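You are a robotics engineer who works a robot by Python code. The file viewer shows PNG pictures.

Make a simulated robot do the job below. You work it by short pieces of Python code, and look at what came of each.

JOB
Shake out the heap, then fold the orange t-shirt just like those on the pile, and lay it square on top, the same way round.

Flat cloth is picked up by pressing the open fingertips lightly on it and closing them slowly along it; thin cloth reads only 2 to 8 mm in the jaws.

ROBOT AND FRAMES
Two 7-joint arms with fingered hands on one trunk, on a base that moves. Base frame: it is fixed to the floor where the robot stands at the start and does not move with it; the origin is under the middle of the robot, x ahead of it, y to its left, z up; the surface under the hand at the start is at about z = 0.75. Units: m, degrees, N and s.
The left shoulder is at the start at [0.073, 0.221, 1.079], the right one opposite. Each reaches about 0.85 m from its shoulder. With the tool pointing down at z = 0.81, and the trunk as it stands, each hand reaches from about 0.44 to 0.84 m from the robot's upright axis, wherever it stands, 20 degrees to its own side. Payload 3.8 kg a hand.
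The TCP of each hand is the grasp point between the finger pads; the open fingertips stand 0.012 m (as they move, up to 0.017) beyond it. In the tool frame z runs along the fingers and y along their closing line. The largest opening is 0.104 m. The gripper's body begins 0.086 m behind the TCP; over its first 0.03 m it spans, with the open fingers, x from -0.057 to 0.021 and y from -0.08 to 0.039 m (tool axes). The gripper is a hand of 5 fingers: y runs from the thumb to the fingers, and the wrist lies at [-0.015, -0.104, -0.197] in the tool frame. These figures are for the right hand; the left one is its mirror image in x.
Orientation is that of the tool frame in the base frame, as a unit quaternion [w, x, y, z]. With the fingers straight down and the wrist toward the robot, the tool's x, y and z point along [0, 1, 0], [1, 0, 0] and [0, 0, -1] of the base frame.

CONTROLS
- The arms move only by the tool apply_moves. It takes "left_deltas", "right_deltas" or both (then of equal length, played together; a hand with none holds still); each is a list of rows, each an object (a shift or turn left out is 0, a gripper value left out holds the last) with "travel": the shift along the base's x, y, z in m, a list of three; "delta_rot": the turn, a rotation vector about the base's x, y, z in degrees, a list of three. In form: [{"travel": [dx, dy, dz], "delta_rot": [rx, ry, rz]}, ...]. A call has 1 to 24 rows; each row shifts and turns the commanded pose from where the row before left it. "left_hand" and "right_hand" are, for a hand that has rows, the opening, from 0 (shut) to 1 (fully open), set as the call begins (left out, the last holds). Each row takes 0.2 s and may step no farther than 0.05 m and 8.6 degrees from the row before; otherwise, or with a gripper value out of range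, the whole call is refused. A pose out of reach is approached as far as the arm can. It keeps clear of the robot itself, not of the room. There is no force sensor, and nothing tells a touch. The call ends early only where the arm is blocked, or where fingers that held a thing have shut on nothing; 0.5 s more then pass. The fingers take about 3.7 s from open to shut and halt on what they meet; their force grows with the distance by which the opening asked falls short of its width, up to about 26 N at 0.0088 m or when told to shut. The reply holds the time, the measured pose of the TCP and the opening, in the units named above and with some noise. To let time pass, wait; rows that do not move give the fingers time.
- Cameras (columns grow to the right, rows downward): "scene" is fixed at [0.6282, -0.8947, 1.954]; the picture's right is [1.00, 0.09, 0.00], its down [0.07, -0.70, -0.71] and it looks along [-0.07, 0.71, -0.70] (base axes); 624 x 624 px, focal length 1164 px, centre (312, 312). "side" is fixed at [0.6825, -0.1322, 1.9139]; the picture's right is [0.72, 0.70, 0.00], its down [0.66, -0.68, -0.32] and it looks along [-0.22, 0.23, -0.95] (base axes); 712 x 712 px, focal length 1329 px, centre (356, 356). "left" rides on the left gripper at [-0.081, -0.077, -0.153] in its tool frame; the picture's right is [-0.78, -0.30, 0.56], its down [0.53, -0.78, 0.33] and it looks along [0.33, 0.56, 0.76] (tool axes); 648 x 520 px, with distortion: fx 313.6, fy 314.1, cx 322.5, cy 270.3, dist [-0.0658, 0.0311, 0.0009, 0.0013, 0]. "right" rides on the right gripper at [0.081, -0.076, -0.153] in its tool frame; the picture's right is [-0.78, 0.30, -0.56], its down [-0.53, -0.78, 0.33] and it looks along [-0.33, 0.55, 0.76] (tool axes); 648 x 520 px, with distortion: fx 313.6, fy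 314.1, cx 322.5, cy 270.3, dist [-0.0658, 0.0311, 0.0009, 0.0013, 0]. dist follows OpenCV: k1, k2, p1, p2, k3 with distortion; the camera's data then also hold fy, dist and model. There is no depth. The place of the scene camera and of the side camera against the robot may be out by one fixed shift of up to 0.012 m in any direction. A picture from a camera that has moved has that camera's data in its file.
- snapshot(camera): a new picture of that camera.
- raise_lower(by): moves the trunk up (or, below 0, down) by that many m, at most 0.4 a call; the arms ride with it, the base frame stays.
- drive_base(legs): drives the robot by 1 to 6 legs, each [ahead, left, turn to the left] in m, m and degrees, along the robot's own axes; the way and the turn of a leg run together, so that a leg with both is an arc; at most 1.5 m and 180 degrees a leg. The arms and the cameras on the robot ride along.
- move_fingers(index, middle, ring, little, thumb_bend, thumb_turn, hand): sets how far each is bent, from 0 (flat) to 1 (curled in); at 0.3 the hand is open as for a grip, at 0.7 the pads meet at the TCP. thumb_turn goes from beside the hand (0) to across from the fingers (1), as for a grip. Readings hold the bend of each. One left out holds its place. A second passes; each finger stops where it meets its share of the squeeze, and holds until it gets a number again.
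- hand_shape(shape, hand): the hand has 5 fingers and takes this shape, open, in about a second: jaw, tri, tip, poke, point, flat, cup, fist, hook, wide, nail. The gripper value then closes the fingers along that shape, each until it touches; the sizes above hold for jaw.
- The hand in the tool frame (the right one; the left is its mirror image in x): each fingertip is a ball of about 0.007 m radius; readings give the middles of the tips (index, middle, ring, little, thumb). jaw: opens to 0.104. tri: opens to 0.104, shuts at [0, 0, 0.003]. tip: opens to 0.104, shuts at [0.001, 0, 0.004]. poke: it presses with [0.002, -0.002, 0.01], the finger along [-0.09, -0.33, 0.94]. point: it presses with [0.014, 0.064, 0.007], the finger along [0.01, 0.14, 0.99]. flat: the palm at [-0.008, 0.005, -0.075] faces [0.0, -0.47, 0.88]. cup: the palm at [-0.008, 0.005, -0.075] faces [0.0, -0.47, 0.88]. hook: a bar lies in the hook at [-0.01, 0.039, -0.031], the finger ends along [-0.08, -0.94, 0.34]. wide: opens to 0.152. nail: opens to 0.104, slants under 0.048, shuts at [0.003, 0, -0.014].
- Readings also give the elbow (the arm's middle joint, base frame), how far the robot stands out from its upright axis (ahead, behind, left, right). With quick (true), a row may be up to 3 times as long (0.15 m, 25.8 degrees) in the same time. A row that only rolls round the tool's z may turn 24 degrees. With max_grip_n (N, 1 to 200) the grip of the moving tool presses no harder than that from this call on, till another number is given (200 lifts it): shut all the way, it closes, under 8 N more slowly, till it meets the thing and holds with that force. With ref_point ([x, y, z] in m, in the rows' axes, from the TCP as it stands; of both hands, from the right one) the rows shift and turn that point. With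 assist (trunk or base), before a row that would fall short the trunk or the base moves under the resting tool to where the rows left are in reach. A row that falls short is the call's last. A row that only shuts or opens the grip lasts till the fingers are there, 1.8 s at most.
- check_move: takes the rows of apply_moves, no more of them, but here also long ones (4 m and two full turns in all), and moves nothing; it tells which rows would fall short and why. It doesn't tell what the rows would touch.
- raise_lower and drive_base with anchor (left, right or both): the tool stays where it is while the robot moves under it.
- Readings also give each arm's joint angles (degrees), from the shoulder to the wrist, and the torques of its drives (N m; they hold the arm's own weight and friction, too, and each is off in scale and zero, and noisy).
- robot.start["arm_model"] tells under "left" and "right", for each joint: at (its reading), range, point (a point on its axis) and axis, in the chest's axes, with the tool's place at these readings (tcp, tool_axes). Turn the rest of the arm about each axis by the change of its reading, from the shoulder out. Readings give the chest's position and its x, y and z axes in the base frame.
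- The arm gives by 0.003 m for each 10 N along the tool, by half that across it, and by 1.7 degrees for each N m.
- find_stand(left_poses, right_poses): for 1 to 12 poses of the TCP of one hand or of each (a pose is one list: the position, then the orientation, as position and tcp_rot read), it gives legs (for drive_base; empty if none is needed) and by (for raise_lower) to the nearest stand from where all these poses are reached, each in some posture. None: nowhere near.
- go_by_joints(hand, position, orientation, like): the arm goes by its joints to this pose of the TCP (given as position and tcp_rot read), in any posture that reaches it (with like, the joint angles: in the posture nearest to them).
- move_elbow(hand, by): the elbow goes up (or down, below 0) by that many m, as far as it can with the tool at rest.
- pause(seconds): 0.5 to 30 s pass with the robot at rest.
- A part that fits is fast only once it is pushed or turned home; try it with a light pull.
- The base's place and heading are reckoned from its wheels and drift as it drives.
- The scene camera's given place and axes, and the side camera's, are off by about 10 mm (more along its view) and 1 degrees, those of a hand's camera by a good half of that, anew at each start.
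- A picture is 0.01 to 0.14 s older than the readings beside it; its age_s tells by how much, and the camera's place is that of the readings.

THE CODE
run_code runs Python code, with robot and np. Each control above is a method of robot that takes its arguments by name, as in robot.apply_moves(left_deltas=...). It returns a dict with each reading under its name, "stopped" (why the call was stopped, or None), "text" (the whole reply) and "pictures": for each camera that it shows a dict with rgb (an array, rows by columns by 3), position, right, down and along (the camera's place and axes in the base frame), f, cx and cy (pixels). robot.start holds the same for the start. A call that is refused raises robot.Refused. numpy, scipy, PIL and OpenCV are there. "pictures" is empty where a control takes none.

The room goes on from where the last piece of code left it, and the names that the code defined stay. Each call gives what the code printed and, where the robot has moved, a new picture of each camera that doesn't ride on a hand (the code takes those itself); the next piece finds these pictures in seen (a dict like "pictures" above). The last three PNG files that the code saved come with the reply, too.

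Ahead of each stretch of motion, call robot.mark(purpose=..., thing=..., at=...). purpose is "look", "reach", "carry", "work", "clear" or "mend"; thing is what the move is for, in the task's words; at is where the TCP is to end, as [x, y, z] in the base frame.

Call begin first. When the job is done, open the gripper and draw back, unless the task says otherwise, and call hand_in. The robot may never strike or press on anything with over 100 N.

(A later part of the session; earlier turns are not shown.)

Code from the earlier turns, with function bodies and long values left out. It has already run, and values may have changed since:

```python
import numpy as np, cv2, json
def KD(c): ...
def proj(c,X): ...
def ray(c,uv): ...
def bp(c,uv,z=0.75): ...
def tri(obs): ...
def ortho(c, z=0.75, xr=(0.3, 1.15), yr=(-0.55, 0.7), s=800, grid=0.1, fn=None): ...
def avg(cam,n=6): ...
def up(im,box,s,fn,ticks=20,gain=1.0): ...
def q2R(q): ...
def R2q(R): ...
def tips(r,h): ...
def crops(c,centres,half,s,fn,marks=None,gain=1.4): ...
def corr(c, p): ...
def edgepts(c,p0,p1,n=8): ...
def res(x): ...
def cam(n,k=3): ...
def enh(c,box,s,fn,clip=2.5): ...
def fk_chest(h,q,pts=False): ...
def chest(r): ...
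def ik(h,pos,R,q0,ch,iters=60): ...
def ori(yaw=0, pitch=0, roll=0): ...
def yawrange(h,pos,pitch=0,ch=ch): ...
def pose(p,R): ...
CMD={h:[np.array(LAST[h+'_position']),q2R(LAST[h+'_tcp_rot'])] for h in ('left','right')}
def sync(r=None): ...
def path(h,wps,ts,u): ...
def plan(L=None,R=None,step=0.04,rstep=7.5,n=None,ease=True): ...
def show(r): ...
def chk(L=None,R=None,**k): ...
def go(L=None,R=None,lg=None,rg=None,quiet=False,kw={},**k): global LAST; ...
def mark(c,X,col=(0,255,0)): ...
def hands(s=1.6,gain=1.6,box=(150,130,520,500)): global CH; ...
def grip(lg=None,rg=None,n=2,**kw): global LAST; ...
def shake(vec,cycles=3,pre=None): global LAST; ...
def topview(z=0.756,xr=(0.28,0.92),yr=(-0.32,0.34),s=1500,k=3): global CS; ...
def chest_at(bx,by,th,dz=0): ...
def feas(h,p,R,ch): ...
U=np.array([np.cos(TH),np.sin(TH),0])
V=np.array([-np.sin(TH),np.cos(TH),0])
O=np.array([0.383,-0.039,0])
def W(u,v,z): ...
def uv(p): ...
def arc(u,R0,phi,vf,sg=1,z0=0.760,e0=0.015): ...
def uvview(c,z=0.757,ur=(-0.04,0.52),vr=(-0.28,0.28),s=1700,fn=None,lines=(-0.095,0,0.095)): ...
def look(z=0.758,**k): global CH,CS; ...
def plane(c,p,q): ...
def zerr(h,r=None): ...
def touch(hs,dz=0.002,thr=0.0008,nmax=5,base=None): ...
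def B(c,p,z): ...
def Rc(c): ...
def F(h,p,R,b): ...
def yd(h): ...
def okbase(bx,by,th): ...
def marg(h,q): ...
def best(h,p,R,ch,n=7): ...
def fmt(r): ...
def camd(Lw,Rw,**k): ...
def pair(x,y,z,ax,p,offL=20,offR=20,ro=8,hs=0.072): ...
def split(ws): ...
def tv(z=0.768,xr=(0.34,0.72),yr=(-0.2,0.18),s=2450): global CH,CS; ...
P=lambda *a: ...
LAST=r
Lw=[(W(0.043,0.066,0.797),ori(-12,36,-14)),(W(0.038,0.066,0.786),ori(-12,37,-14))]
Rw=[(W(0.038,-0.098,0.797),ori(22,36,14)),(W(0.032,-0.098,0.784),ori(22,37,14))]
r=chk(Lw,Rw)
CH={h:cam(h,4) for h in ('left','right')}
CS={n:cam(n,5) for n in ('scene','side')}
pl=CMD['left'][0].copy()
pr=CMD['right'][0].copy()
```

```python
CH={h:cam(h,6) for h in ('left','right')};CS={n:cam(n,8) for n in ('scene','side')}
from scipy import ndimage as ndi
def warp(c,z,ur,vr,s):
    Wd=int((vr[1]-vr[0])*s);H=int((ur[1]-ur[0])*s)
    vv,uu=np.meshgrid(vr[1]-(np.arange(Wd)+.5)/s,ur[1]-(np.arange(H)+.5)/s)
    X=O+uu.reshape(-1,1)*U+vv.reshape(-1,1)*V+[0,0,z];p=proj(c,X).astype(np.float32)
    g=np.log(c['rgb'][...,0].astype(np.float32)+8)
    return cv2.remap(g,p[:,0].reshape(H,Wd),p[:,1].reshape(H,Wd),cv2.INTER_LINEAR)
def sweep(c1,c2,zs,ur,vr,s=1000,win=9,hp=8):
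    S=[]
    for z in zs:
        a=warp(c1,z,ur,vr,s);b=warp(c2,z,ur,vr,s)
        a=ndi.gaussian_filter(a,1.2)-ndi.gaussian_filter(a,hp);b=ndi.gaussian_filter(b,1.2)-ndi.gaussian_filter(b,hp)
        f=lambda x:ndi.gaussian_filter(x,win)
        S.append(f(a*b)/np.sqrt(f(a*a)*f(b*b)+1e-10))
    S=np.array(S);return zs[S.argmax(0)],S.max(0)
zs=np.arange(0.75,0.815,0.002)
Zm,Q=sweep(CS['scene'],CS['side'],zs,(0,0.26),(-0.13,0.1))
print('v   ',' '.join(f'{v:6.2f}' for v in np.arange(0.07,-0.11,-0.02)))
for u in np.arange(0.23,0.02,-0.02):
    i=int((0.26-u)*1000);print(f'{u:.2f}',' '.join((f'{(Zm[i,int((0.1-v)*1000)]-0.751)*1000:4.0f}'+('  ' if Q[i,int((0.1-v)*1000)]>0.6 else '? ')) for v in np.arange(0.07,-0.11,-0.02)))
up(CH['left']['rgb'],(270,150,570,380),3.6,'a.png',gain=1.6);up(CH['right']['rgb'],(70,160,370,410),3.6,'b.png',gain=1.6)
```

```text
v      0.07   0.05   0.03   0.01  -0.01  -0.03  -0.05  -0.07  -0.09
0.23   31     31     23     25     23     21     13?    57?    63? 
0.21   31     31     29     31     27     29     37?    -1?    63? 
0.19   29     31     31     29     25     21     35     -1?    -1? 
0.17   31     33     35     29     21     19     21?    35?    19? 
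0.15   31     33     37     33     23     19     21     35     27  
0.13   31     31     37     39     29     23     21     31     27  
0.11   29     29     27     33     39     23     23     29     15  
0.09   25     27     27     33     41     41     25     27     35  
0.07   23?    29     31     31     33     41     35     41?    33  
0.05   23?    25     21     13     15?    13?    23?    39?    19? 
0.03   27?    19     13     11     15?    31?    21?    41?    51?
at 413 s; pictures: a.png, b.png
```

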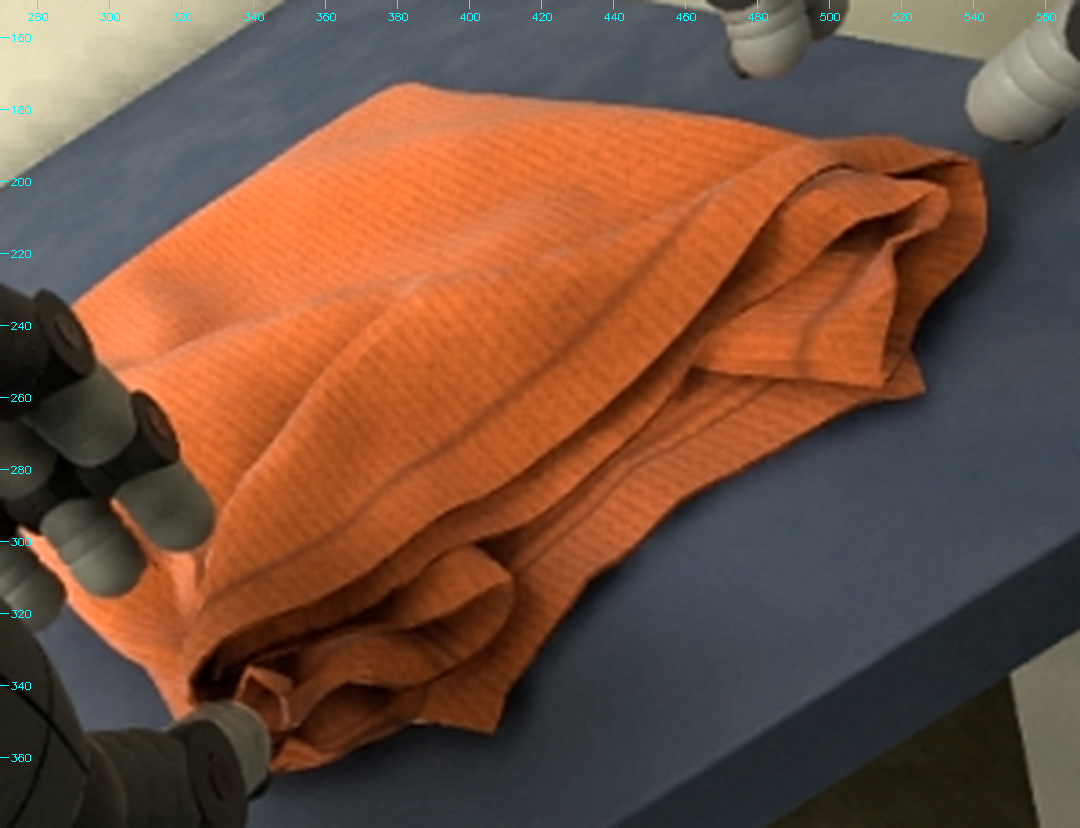

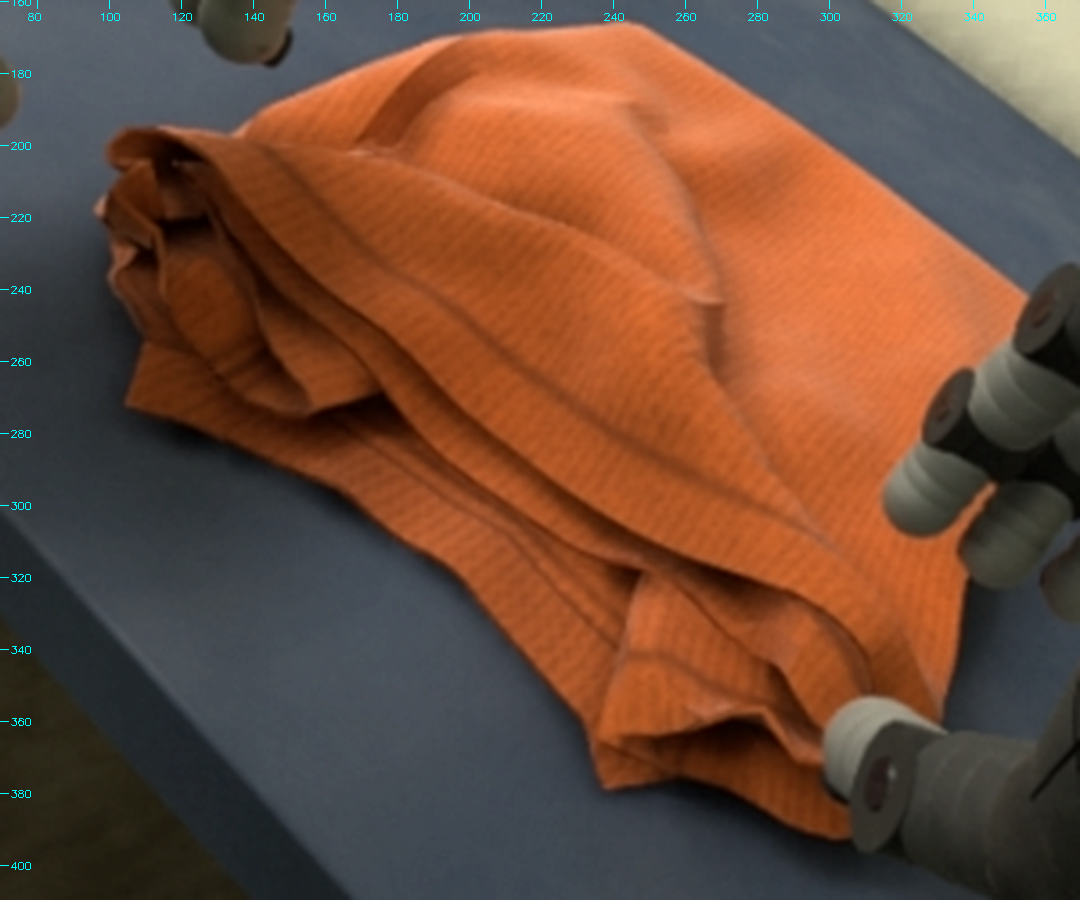

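```python
import time
t0=time.time()
AX=87.0
def lay(y,z,p,offL=26,offR=6,ro=5,hs=0.074):
    x=0.640+(y-0.19)*0.03
    return pair(x,y,z,AX,p,offL,offR,ro,hs)
keys=[(0.17,1.07,0),(0.30,0.96,-12),(0.40,0.838,-25)]
res=[]
for (bx,by) in [(0.11,0.12),(0.11,0.2),(0.11,0.28),(0.05,0.2),(0.09,0.08)]:
    for th in (25,40,55):
        for dz in (0.16,0.27):
            if not okbase(bx,by,th): print(bx,by,th,'base no');break
            ch=chest_at(bx,by,th,dz);row=[]
            for k in keys:
                l,r_=lay(*k);row+=[fmt(best('left',*l,ch,4)),fmt(best('right',*r_,ch,3))]
            print(bx,by,th,dz,' L:',row[0::2],' R:',row[1::2])
print(time.time()-t0)
```

```text
0.11 0.12 25 0.16  L: ['5/-110', '20/-95', '43/-72']  R: ['44/-71', '46/-69', '--']
0.11 0.12 25 0.27  L: ['5/-110', '27/-88', '45/-61']  R: ['53/-62', '42/-61', '--']
0.11 0.12 40 0.16  L: ['--', '22/-91', '29/-70']  R: ['45/-69', '50/-65', '18/-68']
0.11 0.12 40 0.27  L: ['--', '20/-83', '20/-59']  R: ['47/-60', '60/-54', '--']
0.11 0.12 55 0.16  L: ['--', '--', '--']  R: ['37/-67', '49/-61', '53/-62']
0.11 0.12 55 0.27  L: ['--', '--', '--']  R: ['39/-51', '57/-56', '31/-54']
0.11 0.2 25 0.16  L: ['--', '16/-99', '39/-76']  R: ['41/-74', '47/-68', '--']
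0.11 0.2 25 0.27  L: ['--', '23/-92', '37/-65']  R: ['48/-63', '56/-59', '--']
0.11 0.2 40 0.16  L: ['--', '10/-94', '22/-74']  R: ['42/-72', '51/-64', '51/-64']
0.11 0.2 40 0.27  L: ['--', '8/-87', '14/-62']  R: ['40/-57', '59/-52', '25/-57']
0.11 0.2 55 0.16  L: ['--', '--', '--']  R: ['26/-73', '42/-59', '55/-60']
0.11 0.2 55 0.27  L: ['--', '--', '--']  R: ['29/-57', '50/-44', '55/-60']
0.11 0.28 25 0.16  L: ['--', '13/-102', '33/-79']  R: ['36/-79', '47/-68', '44/-67']
0.11 0.28 25 0.27  L: ['--', '14/-94', '27/-69']  R: ['42/-66', '56/-59', '--']
0.11 0.28 40 0.16  L: ['--', '--', '12/-77']  R: ['37/-77', '47/-65', '53/-62']
0.11 0.28 40 0.27  L: ['--', '--', '5/-65']  R: ['34/-62', '55/-51', '52/-52']
0.11 0.28 55 0.16  L: ['--', '--', '--']  R: ['19/-80', '39/-57', '56/-57']
0.11 0.28 55 0.27  L: ['--', '--', '--']  R: ['22/-65', '46/-43', '60/-55']
0.05 0.2 25 0.16  L: ['--', '21/-94', '34/-73']  R: ['36/-79', '42/-73', '--']
0.05 0.2 25 0.27  L: ['--', '19/-85', '24/-61']  R: ['45/-70', '32/-66', '--']
0.05 0.2 40 0.16  L: ['--', '--', '6/-70']  R: ['38/-77', '47/-68', '18/-74']
0.05 0.2 40 0.27  L: ['--', '--', '--']  R: ['46/-68', '56/-58', '--']
0.05 0.2 55 0.16  L: ['--', '--', '--']  R: ['36/-77', '51/-64', '53/-62']
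0.05 0.2 55 0.27  L: ['--', '--', '--']  R: ['31/-62', '57/-56', '26/-62']
0.09 0.08 25 0.16  L: ['5/-110', '24/-91', '46/-69']  R: ['44/-71', '34/-71', '--']
0.09 0.08 25 0.27  L: ['7/-108', '32/-83', '43/-58']  R: ['52/-63', '--', '--']
0.09 0.08 40 0.16  L: ['3/-103', '23/-87', '26/-68']  R: ['46/-69', '48/-67', '--']
0.09 0.08 40 0.27  L: ['3/-105', '21/-79', '11/-55']  R: ['49/-56', '55/-56', '--']
0.09 0.08 55 0.16  L: ['--', '--', '--']  R: ['43/-67', '53/-62', '35/-66']
0.09 0.08 55 0.27  L: ['--', '--', '--']  R: ['40/-51', '59/-50', '--']
10.240057468414307
at 413 s; pictures: none, as the robot has not moved
```

```python
def lay2(y,z,p,offL=26,offR=6,roL=12,roR=5,hs=0.074,ax=AX):
    x=0.640+(y-0.19)*0.03;a=np.radians(ax);v=np.array([-np.sin(a),np.cos(a),0]);m=np.array([x,y,z])
    return (m+hs*v,ori(ax-offL,p,-roL)),(m-hs*v,ori(ax+offR,p,roR))
keys2=[dict(y=0.18,z=1.05,p=5,roL=18),dict(y=0.23,z=1.01,p=0,roL=16),dict(y=0.30,z=0.96,p=-12,roL=14),dict(y=0.40,z=0.838,p=-25,roL=10)]
for (bx,by,th) in [(0.11,0.12,33),(0.11,0.16,33),(0.11,0.2,33),(0.11,0.12,40),(0.11,0.16,40),(0.12,0.14,36),(0.08,0.16,36)]:
    for dz in (0.12,0.2):
        if not okbase(bx,by,th): print(bx,by,th,'base no');break
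        ch=chest_at(bx,by,th,dz);row=[]
        for k in keys2:
            l,r_=lay2(**k);row+=[fmt(best('left',*l,ch,7)),fmt(best('right',*r_,ch,3))]
        print(bx,by,th,dz,' L:',row[0::2],' R:',row[1::2])
ch=chest_at(0.11,0.14,36,0.16)
for k in keys2:
    l,r_=lay2(**k)
    for h,w in (('left',l),('right',r_)):
        b=best(h,*w,ch,7);print(h,None if b is None else (b[1].round(0),b[2].round(3)))
```

```text
0.11 0.12 33 0.12  L: ['11/-104', '11/-104', '24/-91', '44/-71']  R: ['46/-69', '49/-66', '44/-71', '--']
0.11 0.12 33 0.2  L: ['12/-103', '14/-101', '28/-87', '41/-67']  R: ['46/-60', '55/-59', '52/-63', '--']
0.11 0.16 33 0.12  L: ['6/-109', '11/-104', '22/-93', '41/-73']  R: ['43/-70', '48/-67', '44/-71', '30/-71']
0.11 0.16 33 0.2  L: ['6/-109', '13/-102', '26/-89', '38/-70']  R: ['46/-69', '52/-59', '53/-62', '--']
0.11 0.2 33 0.12  L: ['--', '8/-102', '19/-96', '37/-75']  R: ['40/-72', '47/-68', '44/-71', '45/-70']
0.11 0.2 33 0.2  L: ['--', '9/-106', '24/-91', '34/-73']  R: ['47/-68', '49/-59', '53/-62', '29/-64']
0.11 0.12 40 0.12  L: ['6/-101', '14/-101', '26/-89', '34/-76']  R: ['43/-67', '49/-65', '46/-69', '32/-72']
0.11 0.12 40 0.2  L: ['6/-106', '15/-100', '27/-84', '31/-67']  R: ['46/-62', '51/-56', '54/-61', '--']
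0.11 0.16 40 0.12  L: ['--', '8/-105', '22/-91', '31/-79']  R: ['40/-69', '46/-66', '46/-69', '46/-69']
0.11 0.16 40 0.2  L: ['--', '9/-102', '21/-87', '28/-70']  R: ['39/-58', '48/-56', '55/-60', '33/-63']
0.12 0.14 36 base no
0.08 0.16 36 0.12  L: ['--', '10/-101', '23/-90', '31/-78']  R: ['42/-72', '46/-69', '43/-72', '9/-75']
0.08 0.16 36 0.2  L: ['--', '10/-100', '22/-85', '27/-69']  R: ['45/-70', '49/-61', '52/-63', '--']
left (array([  98.,  -17.,  -90.,   93.,   43., -108.,  133.]), array([0.324, 0.423, 1.218]))
right (array([ 55.,  75., -35.,  97., 111., -71., -43.]), array([ 0.527, -0.179,  1.188]))
left (array([  95.,   -7.,  -92.,   97.,   44., -102.,  130.]), array([0.307, 0.469, 1.199]))
right (array([ 89.,  70., -78.,  92., 112., -62., -40.]), array([ 0.556, -0.141,  1.215]))
left (array([ 91.,   7., -91.,  96.,  50., -89., 122.]), array([0.269, 0.528, 1.179]))
right (array([ 94.,  50., -88.,  79., 102., -64., -31.]), array([ 0.587, -0.046,  1.209]))
left (array([ 78.,  14., -88.,  77.,  54., -73.,  98.]), array([0.227, 0.546, 1.119]))
right (array([ 82.,  -0., -48.,  11.,  58., -72., -49.]), array([0.512, 0.18 , 1.155]))
at 413 s; pictures: none, as the robot has not moved
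```

```python
Lw=[(W(0.037,0.058,0.80),ori(-21,7,-5))];Rw=[(W(0.022,-0.088,0.80),ori(11,7,5))]
print(camd(Lw,Rw,n=4).round(3))
r=chk(Lw,Rw)
if 'every row is in reach' in r['text']:
    robot.mark(purpose='reach',thing='orange t-shirt (corners of the open end)',at=W(0.022,-0.088,0.765).tolist())
    go(Lw,Rw,lg=0.42,rg=0.42,n=4)
    CS={n:cam(n,3) for n in ('scene','side')};CH={h:cam(h,3) for h in ('left','right')}
    uvview(CH['left'],0.757,ur=(-0.05,0.13),vr=(-0.14,0.12),s=3800,fn='a.png')
    uvview(CH['right'],0.757,ur=(-0.05,0.13),vr=(-0.14,0.12),s=3800,fn='b.png')
    uvview(CS['scene'],0.757,ur=(-0.05,0.13),vr=(-0.14,0.12),s=3800,fn='c.png')
    for h in ('left','right'):
        T=tips(LAST,h);print(h,[ (uv(t),round(float(t[2]),4)) for t in T])
```

```text
[0.151 0.134 0.112 0.089 0.072]
4 rows: every row is in reach
left fingertips at the last pose, as now bent (base frame): [[0.427, 0.01, 0.8], [0.433, 0.026, 0.798], [0.439, 0.041, 0.8], [0.446, 0.057, 0.811], [0.389, 0.031, 0.795]]
right fingertips at the last pose, as now bent (base frame): [[0.436, -0.112, 0.8], [0.44, -0.129, 0.798], [0.443, -0.145, 0.8], [0.447, -0.162, 0.812], [0.397, -0.126, 0.795]]
t=414.0 stop=None
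 left: [0.4096, 0.0235, 0.8009] err [-1.2 -0.4  0.9] 0.2deg gap 0.0421 bend [0.54, 0.53, 0.53, 0.53, 0.55, 1.0] elbow [0.2671, 0.427, 0.972]
    q [77.4, 32.5, -84.9, 122.5, 27.9, -73.7, 73.4] tq [10.24, -0.17, 8.15, 3.16, -0.89, 0.31, 0.05]
 right: [0.4168, -0.1229, 0.8006] err [-1.3 -0.2  0.6] 0.3deg gap 0.0421 bend [0.53, 0.53, 0.53, 0.53, 0.54, 1.0] elbow [0.0349, -0.328, 0.8501]
    q [7.6, 38.8, -4.7, 135.8, 31.5, -74.6, 22.6] tq [7.2, 4.05, 4.56, 4.9, -0.2, 0.97, -0.05]
left [((0.0566, 0.0388), 0.8005), ((0.0661, 0.0528), 0.8001), ((0.0748, 0.0666), 0.8008), ((0.0843, 0.0806), 0.8124), ((0.0105, 0.0715), 0.7943)]
right [((0.0494, -0.0807), 0.8014), ((0.0493, -0.0982), 0.7994), ((0.0512, -0.1129), 0.8011), ((0.0521, -0.131), 0.813), ((-0.0092, -0.0887), 0.793)]
at 414 s; pictures: scene, side, a.png, b.png, c.png
```

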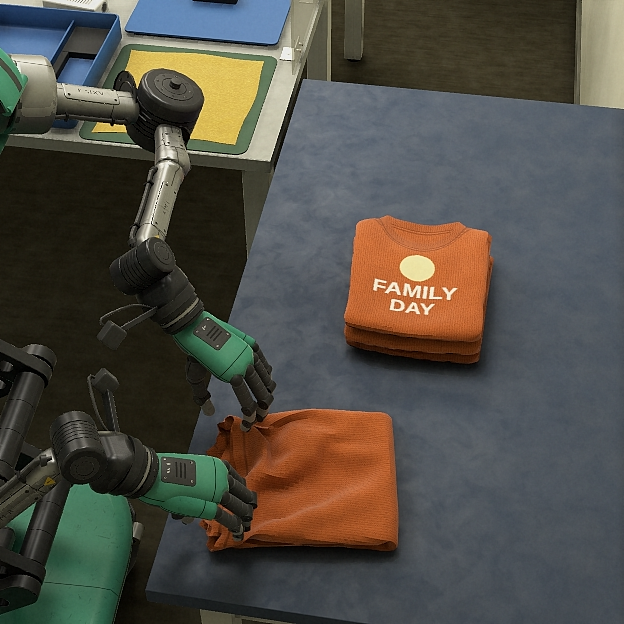

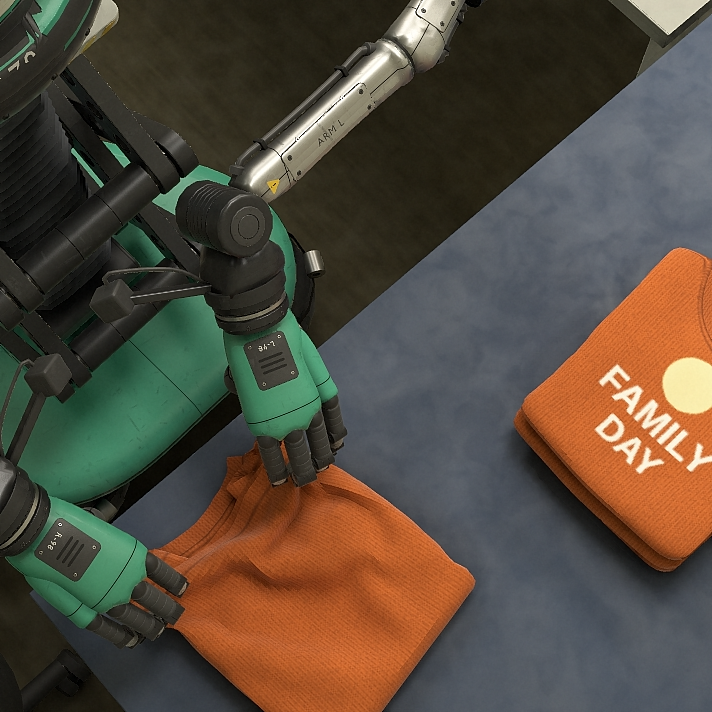

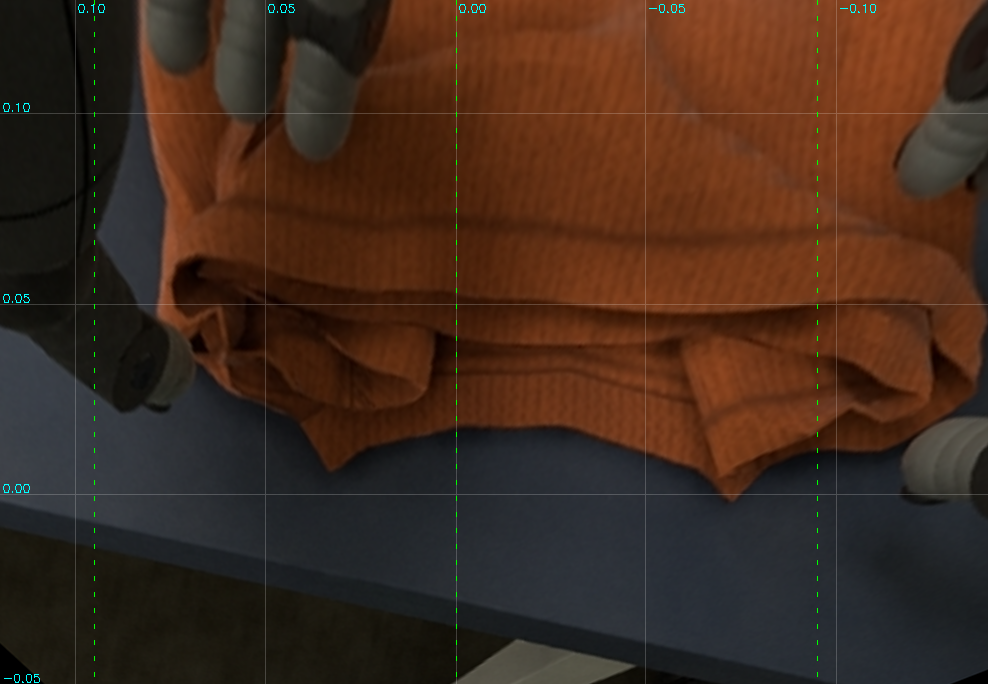

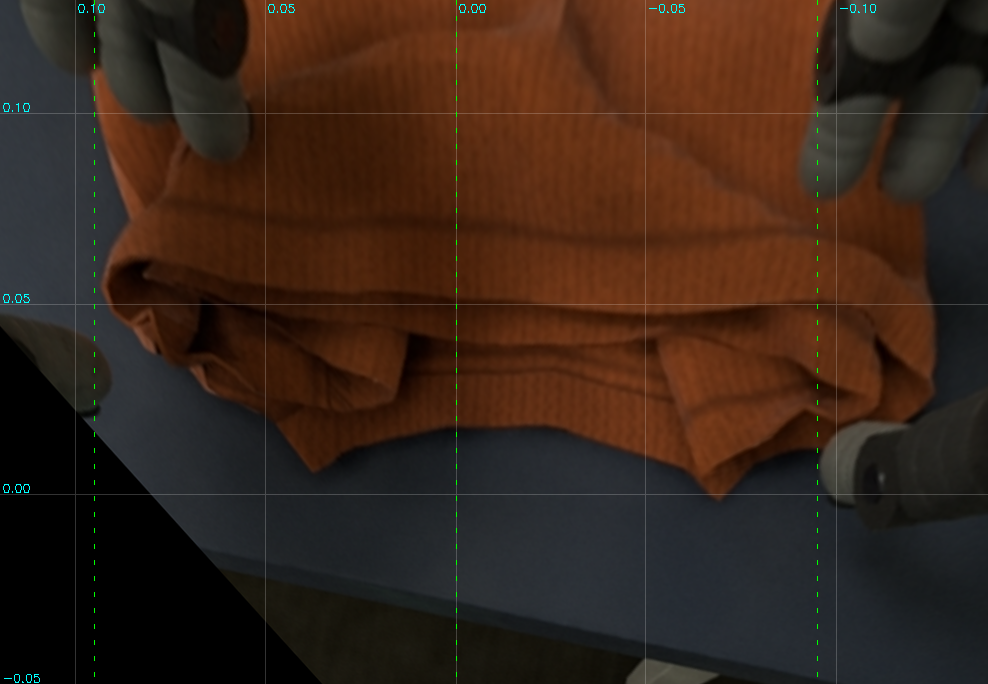

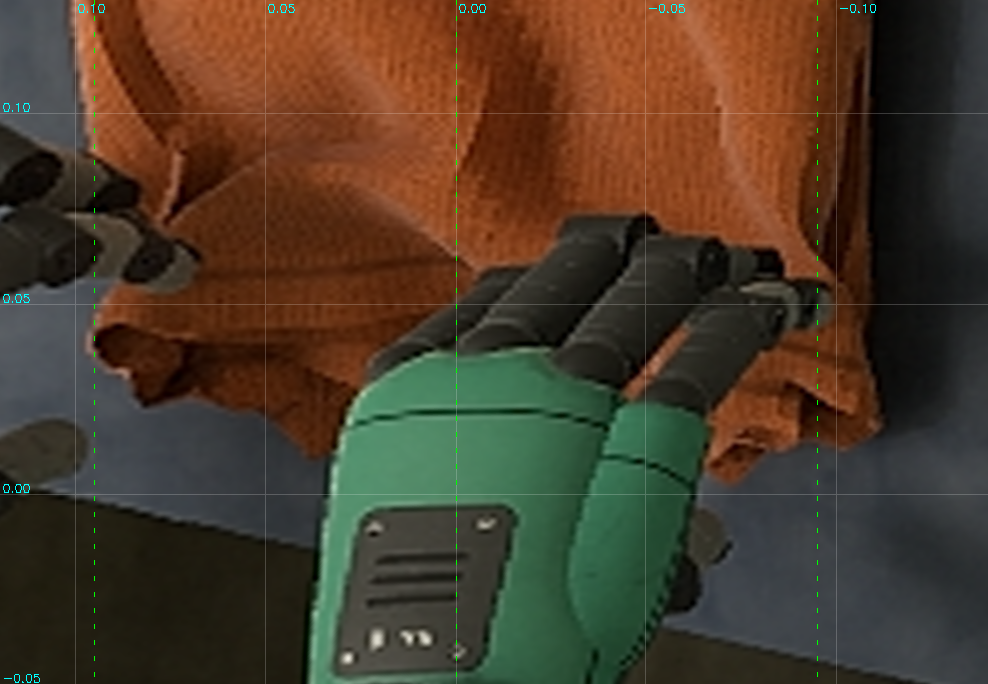

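```python
Lw=[(W(0.0405,0.054,0.771),ori(-21,6,-4))];Rw=[(W(0.028,-0.088,0.769),ori(11,6,4))]
print(camd(Lw,Rw,n=4).round(3))
go(Lw,Rw,lg=0.45,rg=0.46,n=4)
for h in ('left','right'):
    T=tips(LAST,h);print(h,[ (uv(t),round(float(t[2]),4)) for t in T])
touch(['left','right'],dz=0.0015,thr=0.0011,nmax=5)
for h in ('left','right'):
    T=tips(LAST,h);print(h,[ (uv(t),round(float(t[2]),4)) for t in T])
CH={h:cam(h,3) for h in ('left','right')}
up(CH['left']['rgb'],(220,110,600,430),2.7,'a.png',gain=1.7);up(CH['right']['rgb'],(50,110,430,430),2.7,'b.png',gain=1.7)
```

```text
[0.072 0.069 0.066 0.064 0.061]
t=415.2 stop=None
 left: [0.4138, 0.0204, 0.7719] err [-1.1 -0.1  0.9] 0.4deg gap 0.0468 bend [0.52, 0.52, 0.52, 0.52, 0.52, 1.0] elbow [0.2672, 0.419, 0.9629]
    q [76.0, 31.0, -87.8, 118.9, 24.9, -71.6, 73.9] tq [9.85, -0.28, 7.7, 2.73, -0.84, 0.36, 0.06]
 right: [0.4225, -0.1216, 0.7699] err [-1.5  0.2  0.9] 0.3deg gap 0.0464 bend [0.51, 0.52, 0.52, 0.52, 0.52, 1.0] elbow [0.0321, -0.3231, 0.8461]
    q [6.9, 37.8, -7.8, 132.0, 28.3, -71.2, 21.6] tq [7.08, 3.32, 4.69, 5.45, -0.22, 0.91, -0.1]
left [((0.0627, 0.0334), 0.7716), ((0.0719, 0.0478), 0.7709), ((0.0802, 0.0617), 0.7727), ((0.0888, 0.076), 0.785), ((0.013, 0.0694), 0.7663)]
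right [((0.0573, -0.0801), 0.7689), ((0.0586, -0.0966), 0.7691), ((0.059, -0.1131), 0.7704), ((0.0601, -0.13), 0.7822), ((-0.0045, -0.0887), 0.7627)]
left 0.7695 0.3 [9.68, -0.9, 7.41, 2.91, -0.73, 0.25, 0.06] [0.52, 0.52, 0.52, 0.52, 0.52, 1.0]
right 0.7675 -0.4 [6.95, 3.25, 4.03, 4.76, -0.22, 0.94, -0.09] [0.51, 0.52, 0.52, 0.52, 0.52, 1.0]
left 0.768 0.7 [9.1, -0.54, 6.92, 2.76, -0.57, 0.23, 0.04] [0.52, 0.52, 0.52, 0.52, 0.52, 1.0]
right 0.766 0.3 [6.92, 3.34, 4.27, 4.92, -0.16, 0.87, -0.06] [0.51, 0.52, 0.52, 0.52, 0.52, 1.0]
left 0.7665 1.6 [8.55, 0.05, 6.27, 2.65, -0.4, 0.09, 0.05] [0.52, 0.52, 0.52, 0.52, 0.52, 1.0]
right 0.7645 0.6 [6.8, 3.11, 3.87, 4.89, -0.06, 0.79, -0.09] [0.52, 0.52, 0.52, 0.52, 0.52, 1.0]
right 0.763 0.8 [5.84, 4.15, 3.56, 4.5, -0.1, 0.61, -0.09] [0.52, 0.52, 0.52, 0.52, 0.52, 1.0]
right 0.7615 1.7 [5.24, 4.26, 3.32, 3.87, -0.09, 0.47, -0.06] [0.52, 0.52, 0.52, 0.52, 0.51, 1.0]
left [((0.0633, 0.0349), 0.7675), ((0.0716, 0.0474), 0.7679), ((0.0799, 0.0617), 0.7698), ((0.0884, 0.0761), 0.7821), ((0.0127, 0.0693), 0.7631)]
right [((0.0576, -0.0798), 0.7633), ((0.0581, -0.0971), 0.7636), ((0.0593, -0.1128), 0.7649), ((0.0604, -0.1297), 0.7767), ((-0.0041, -0.0885), 0.7567)]
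at 419 s; pictures: scene, side, a.png, b.png
```

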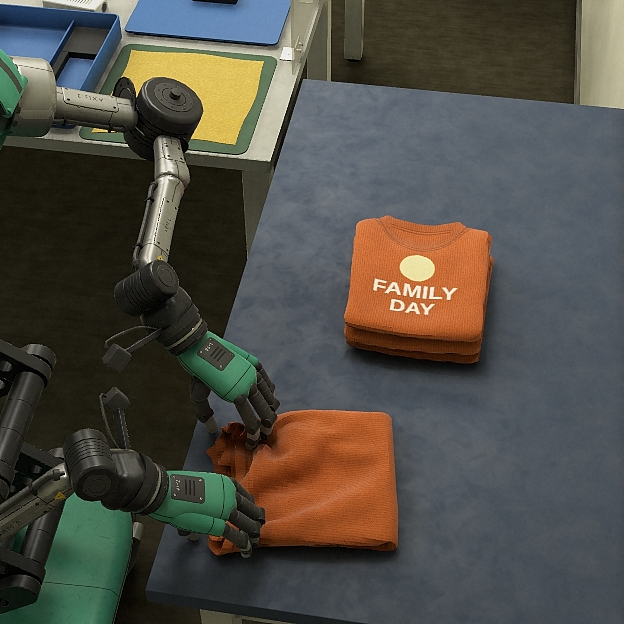

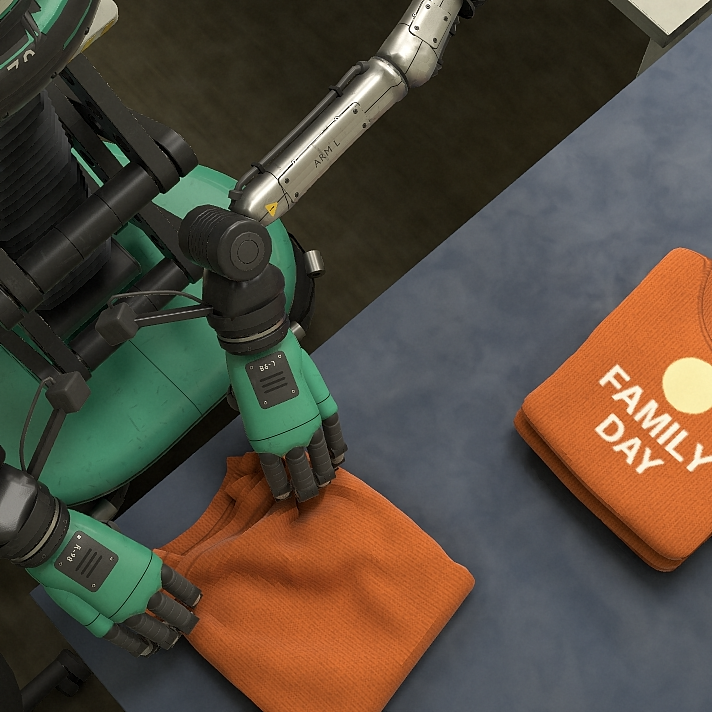

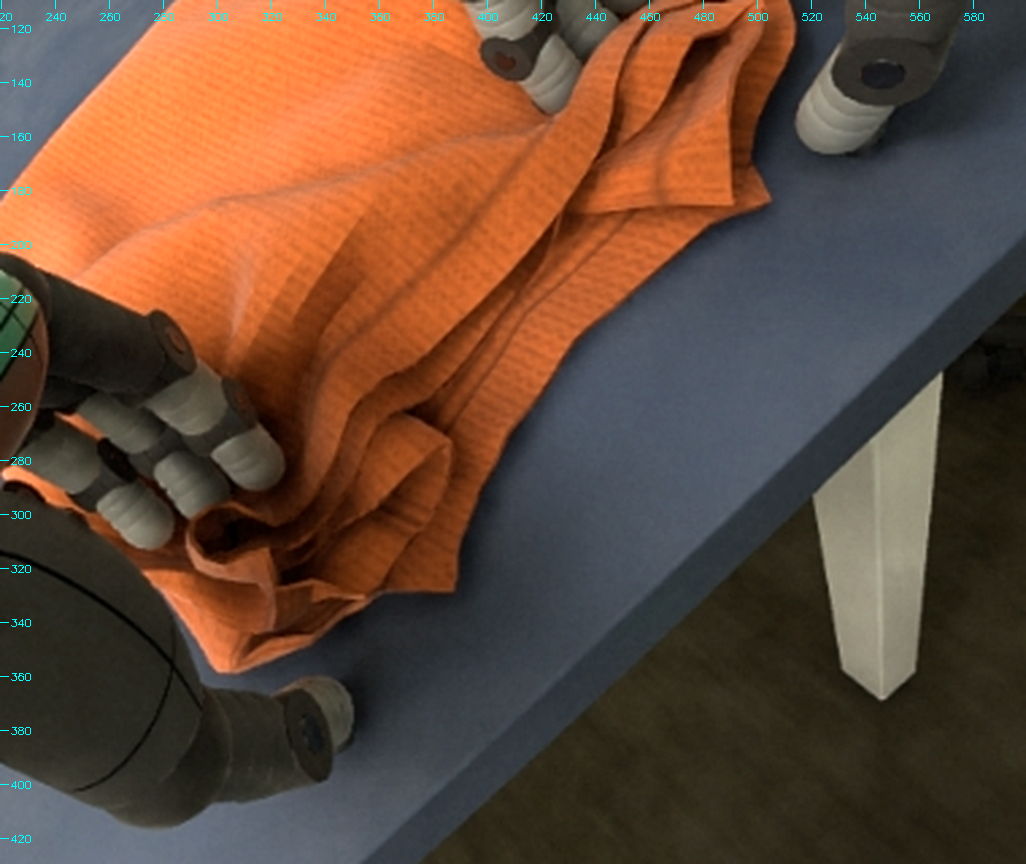

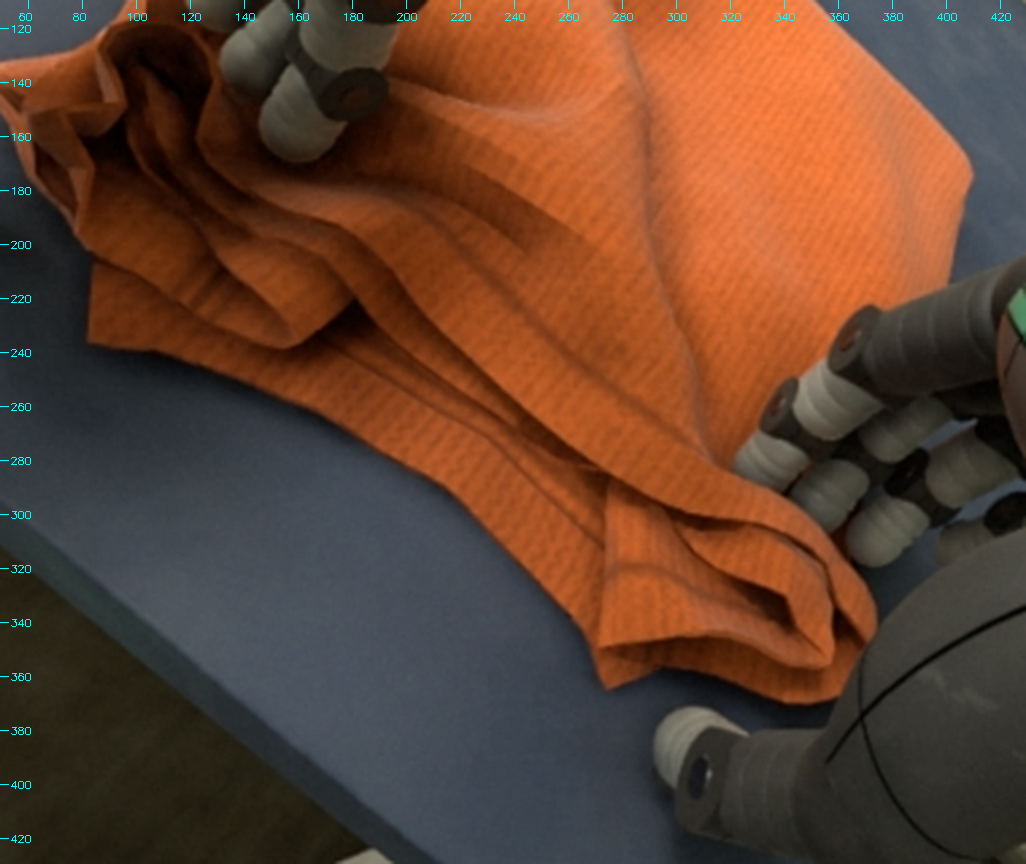

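```python
pl=CMD['left'][0].copy();pr=CMD['right'][0].copy()
go(L=[(pl-[0,0,0.0012],ori(-21,9,-4))],n=1,quiet=True)
T=tips(LAST,'left');print(zerr('left'),[round(float(t[2]),4) for t in T],LAST['left_joint torques'])
pl=CMD['left'][0].copy()
go(L=[(pl+0.014*yd('left')+[0,0,0.0003],ori(-21,19,-4))],R=[(pr+0.013*yd('right')+[0,0,0.0003],ori(11,17,4))],lg=0,rg=0,n=9,ease=False)
grip(0,0,n=2)
for h in ('left','right'):
    T=tips(LAST,h);print(h,[ (uv(t),round(float(t[2]),4)) for t in T])
CH={h:cam(h,3) for h in ('left','right')}
up(CH['left']['rgb'],(220,110,600,430),2.7,'a.png',gain=1.7);up(CH['right']['rgb'],(50,110,430,430),2.7,'b.png',gain=1.7)
```

```text
0.0037999999999998035 [0.7697, 0.7694, 0.7714, 0.7838, 0.762] [8.17, 0.43, 5.47, 1.83, -0.18, 0.16, -0.08]
t=422.4 stop=None
 left: [0.426, 0.015, 0.7702] err [-1.9 -0.5  4.6] 0.5deg gap 0.0002 bend [0.67, 0.67, 0.71, 0.72, 0.69, 1.0] elbow [0.2539, 0.4279, 0.9469]
    q [72.1, 32.8, -91.2, 120.6, 4.6, -67.1, 81.1] tq [6.72, 1.06, 4.48, 1.9, 0.13, -0.15, -0.1]
 right: [0.4346, -0.119, 0.7661] err [-2.1  0.3  4.3] 0.4deg gap 0.0 bend [0.69, 0.7, 0.72, 0.72, 0.67, 1.0] elbow [-0.002, -0.3157, 0.8419]
    q [-1.1, 36.0, -5.9, 132.5, 21.5, -55.4, 20.2] tq [3.3, 3.16, 2.51, 2.9, -0.13, 0.22, -0.16]
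t=423.3 stop=None
 left: [0.4264, 0.0143, 0.7701] err [-1.5 -1.2  4.5] 0.6deg gap 0.0 bend [0.68, 0.7, 0.71, 0.72, 0.69, 1.0] elbow [0.2539, 0.4279, 0.9469]
    q [72.1, 32.7, -91.2, 120.5, 4.5, -67.1, 81.1] tq [6.88, 1.12, 4.45, 1.88, 0.09, -0.34, -0.12]
 right: [0.4347, -0.1193, 0.766] err [-2.  -0.   4.2] 0.4deg gap 0.0 bend [0.69, 0.7, 0.71, 0.72, 0.68, 1.0] elbow [-0.002, -0.3157, 0.8419]
    q [-1.1, 36.0, -5.9, 132.5, 21.4, -55.3, 20.2] tq [3.53, 3.08, 2.28, 3.32, 0.1, 0.15, -0.15]
left [((0.0542, 0.0368), 0.768), ((0.0634, 0.0506), 0.768), ((0.066, 0.0691), 0.7671), ((0.0717, 0.0848), 0.7788), ((0.0432, 0.0493), 0.7648)]
right [((0.0436, -0.0804), 0.7634), ((0.045, -0.0961), 0.7637), ((0.0405, -0.1145), 0.763), ((0.0389, -0.1313), 0.7753), ((0.0282, -0.0865), 0.7598)]
at 423 s; pictures: scene, side, a.png, b.png
```

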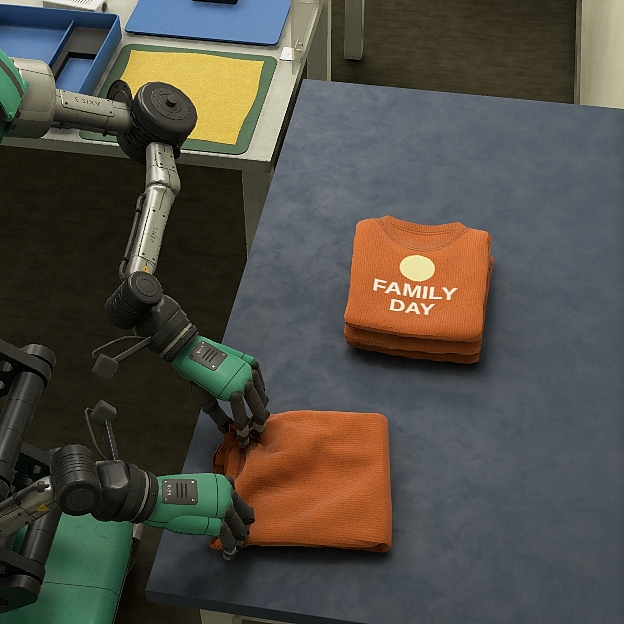

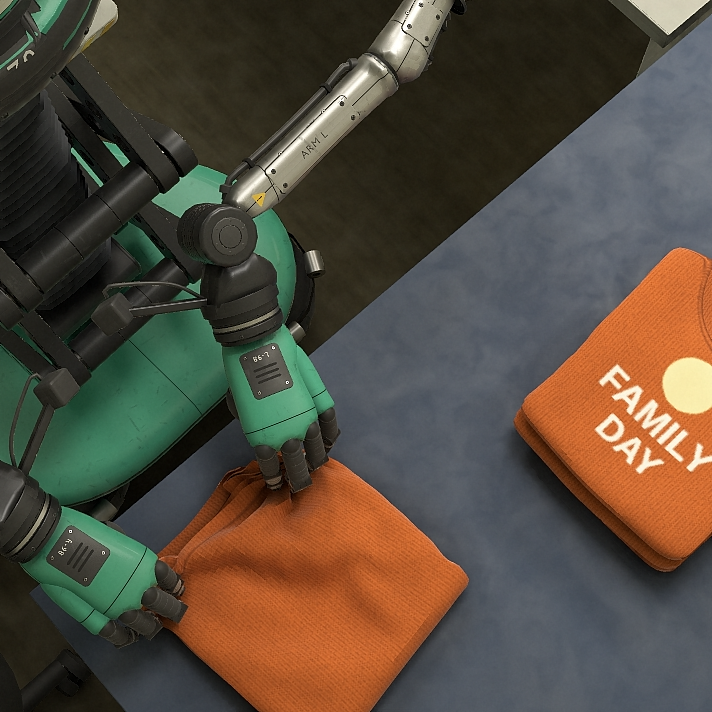

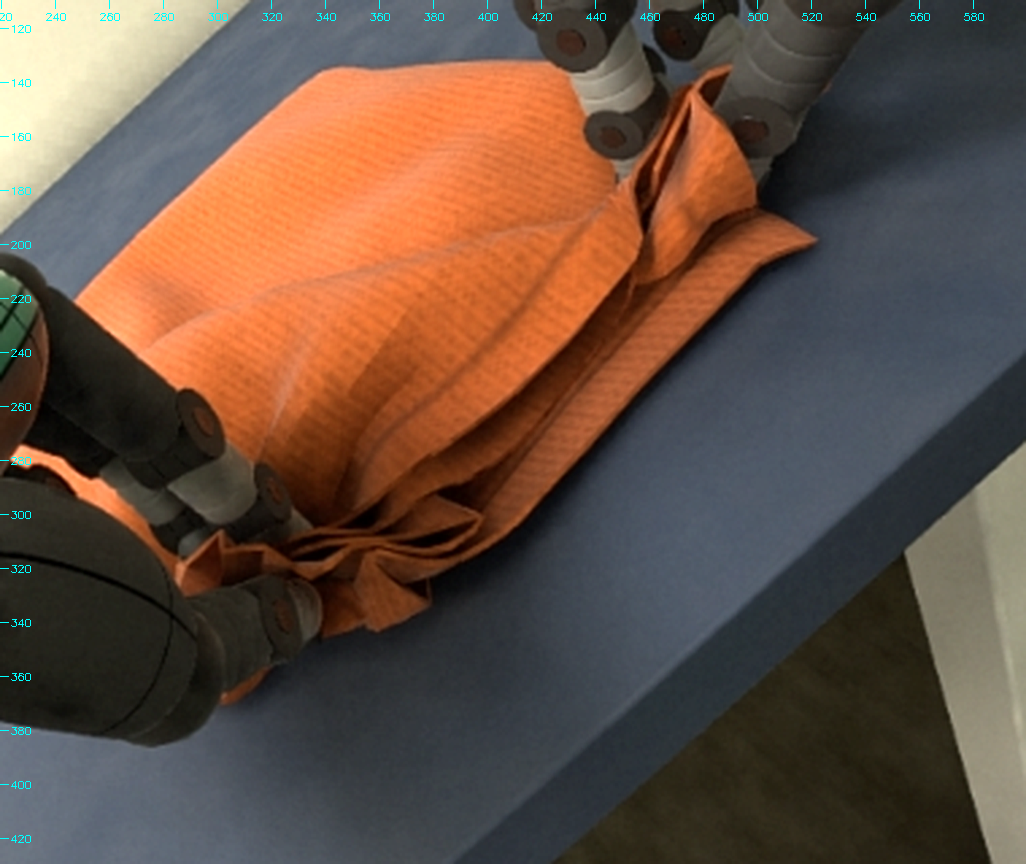

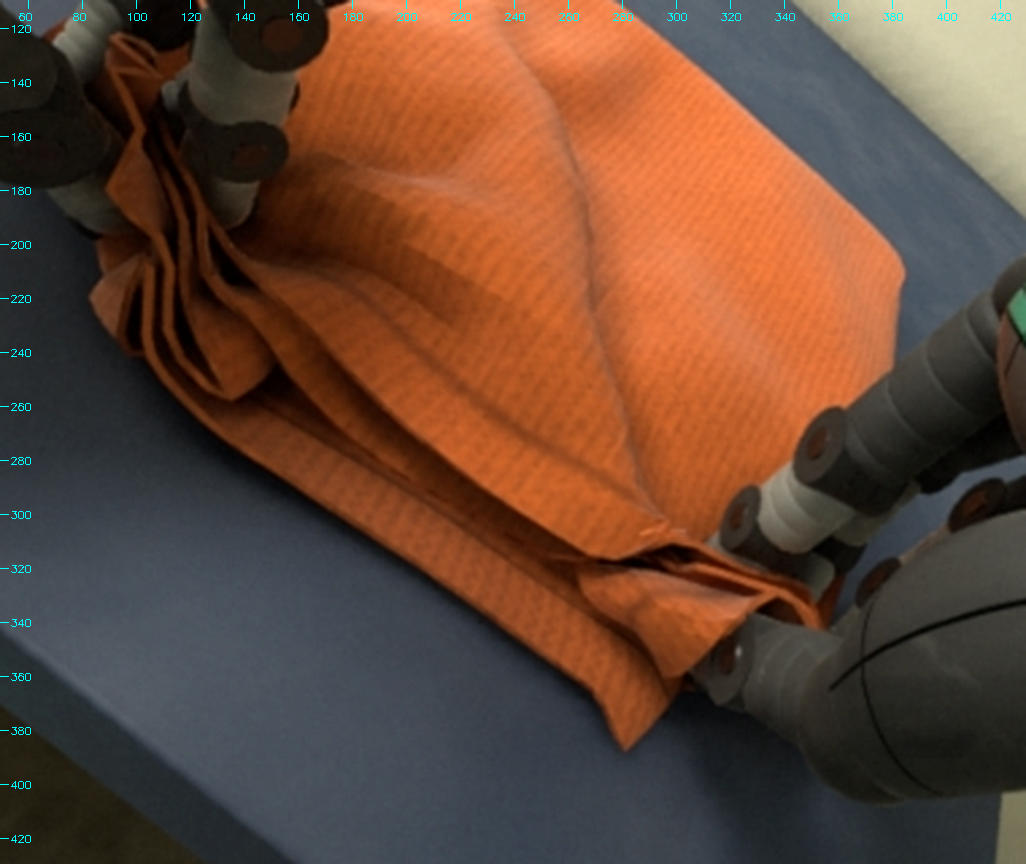

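```python
robot.mark(purpose='carry',thing='folded orange t-shirt',at=[0.72,0.40,0.838])
pl=CMD['left'][0].copy();pr=CMD['right'][0].copy()
go(L=[(pl+0.003*U+[0,0,0.035],ori(-21,19,-5))],R=[(pr+0.003*U+[0,0,0.036],ori(11,17,5))],n=5)
CH={h:cam(h,3) for h in ('left','right')};CS={n:cam(n,3) for n in ('scene','side')}
up(CH['left']['rgb'],(220,110,600,450),2.7,'a.png',gain=1.7);up(CH['right']['rgb'],(50,110,430,450),2.7,'b.png',gain=1.7)
up(CS['scene']['rgb'],(170,390,410,580),4.5,'c.png',gain=1.3)
```

```text
t=424.7 stop=None
 left: [0.4305, 0.0152, 0.801] err [-0.4 -0.7  0.4] 0.2deg gap 0.0 bend [0.67, 0.7, 0.72, 0.72, 0.69, 1.0] elbow [0.258, 0.4312, 0.9582]
    q [74.4, 33.4, -87.9, 123.0, 10.2, -69.0, 78.7] tq [10.24, -0.86, 8.12, 3.39, -0.91, 0.17, -0.02]
 right: [0.4384, -0.1187, 0.7985] err [-1.3  0.1  0.7] 0.3deg gap 0.0 bend [0.69, 0.7, 0.71, 0.72, 0.68, 1.0] elbow [0.013, -0.321, 0.8452]
    q [2.4, 37.1, -4.3, 135.1, 25.3, -60.7, 21.3] tq [7.02, 4.25, 4.68, 5.32, -0.16, 1.16, -0.16]
at 425 s; pictures: scene, side, a.png, b.png, c.png
```

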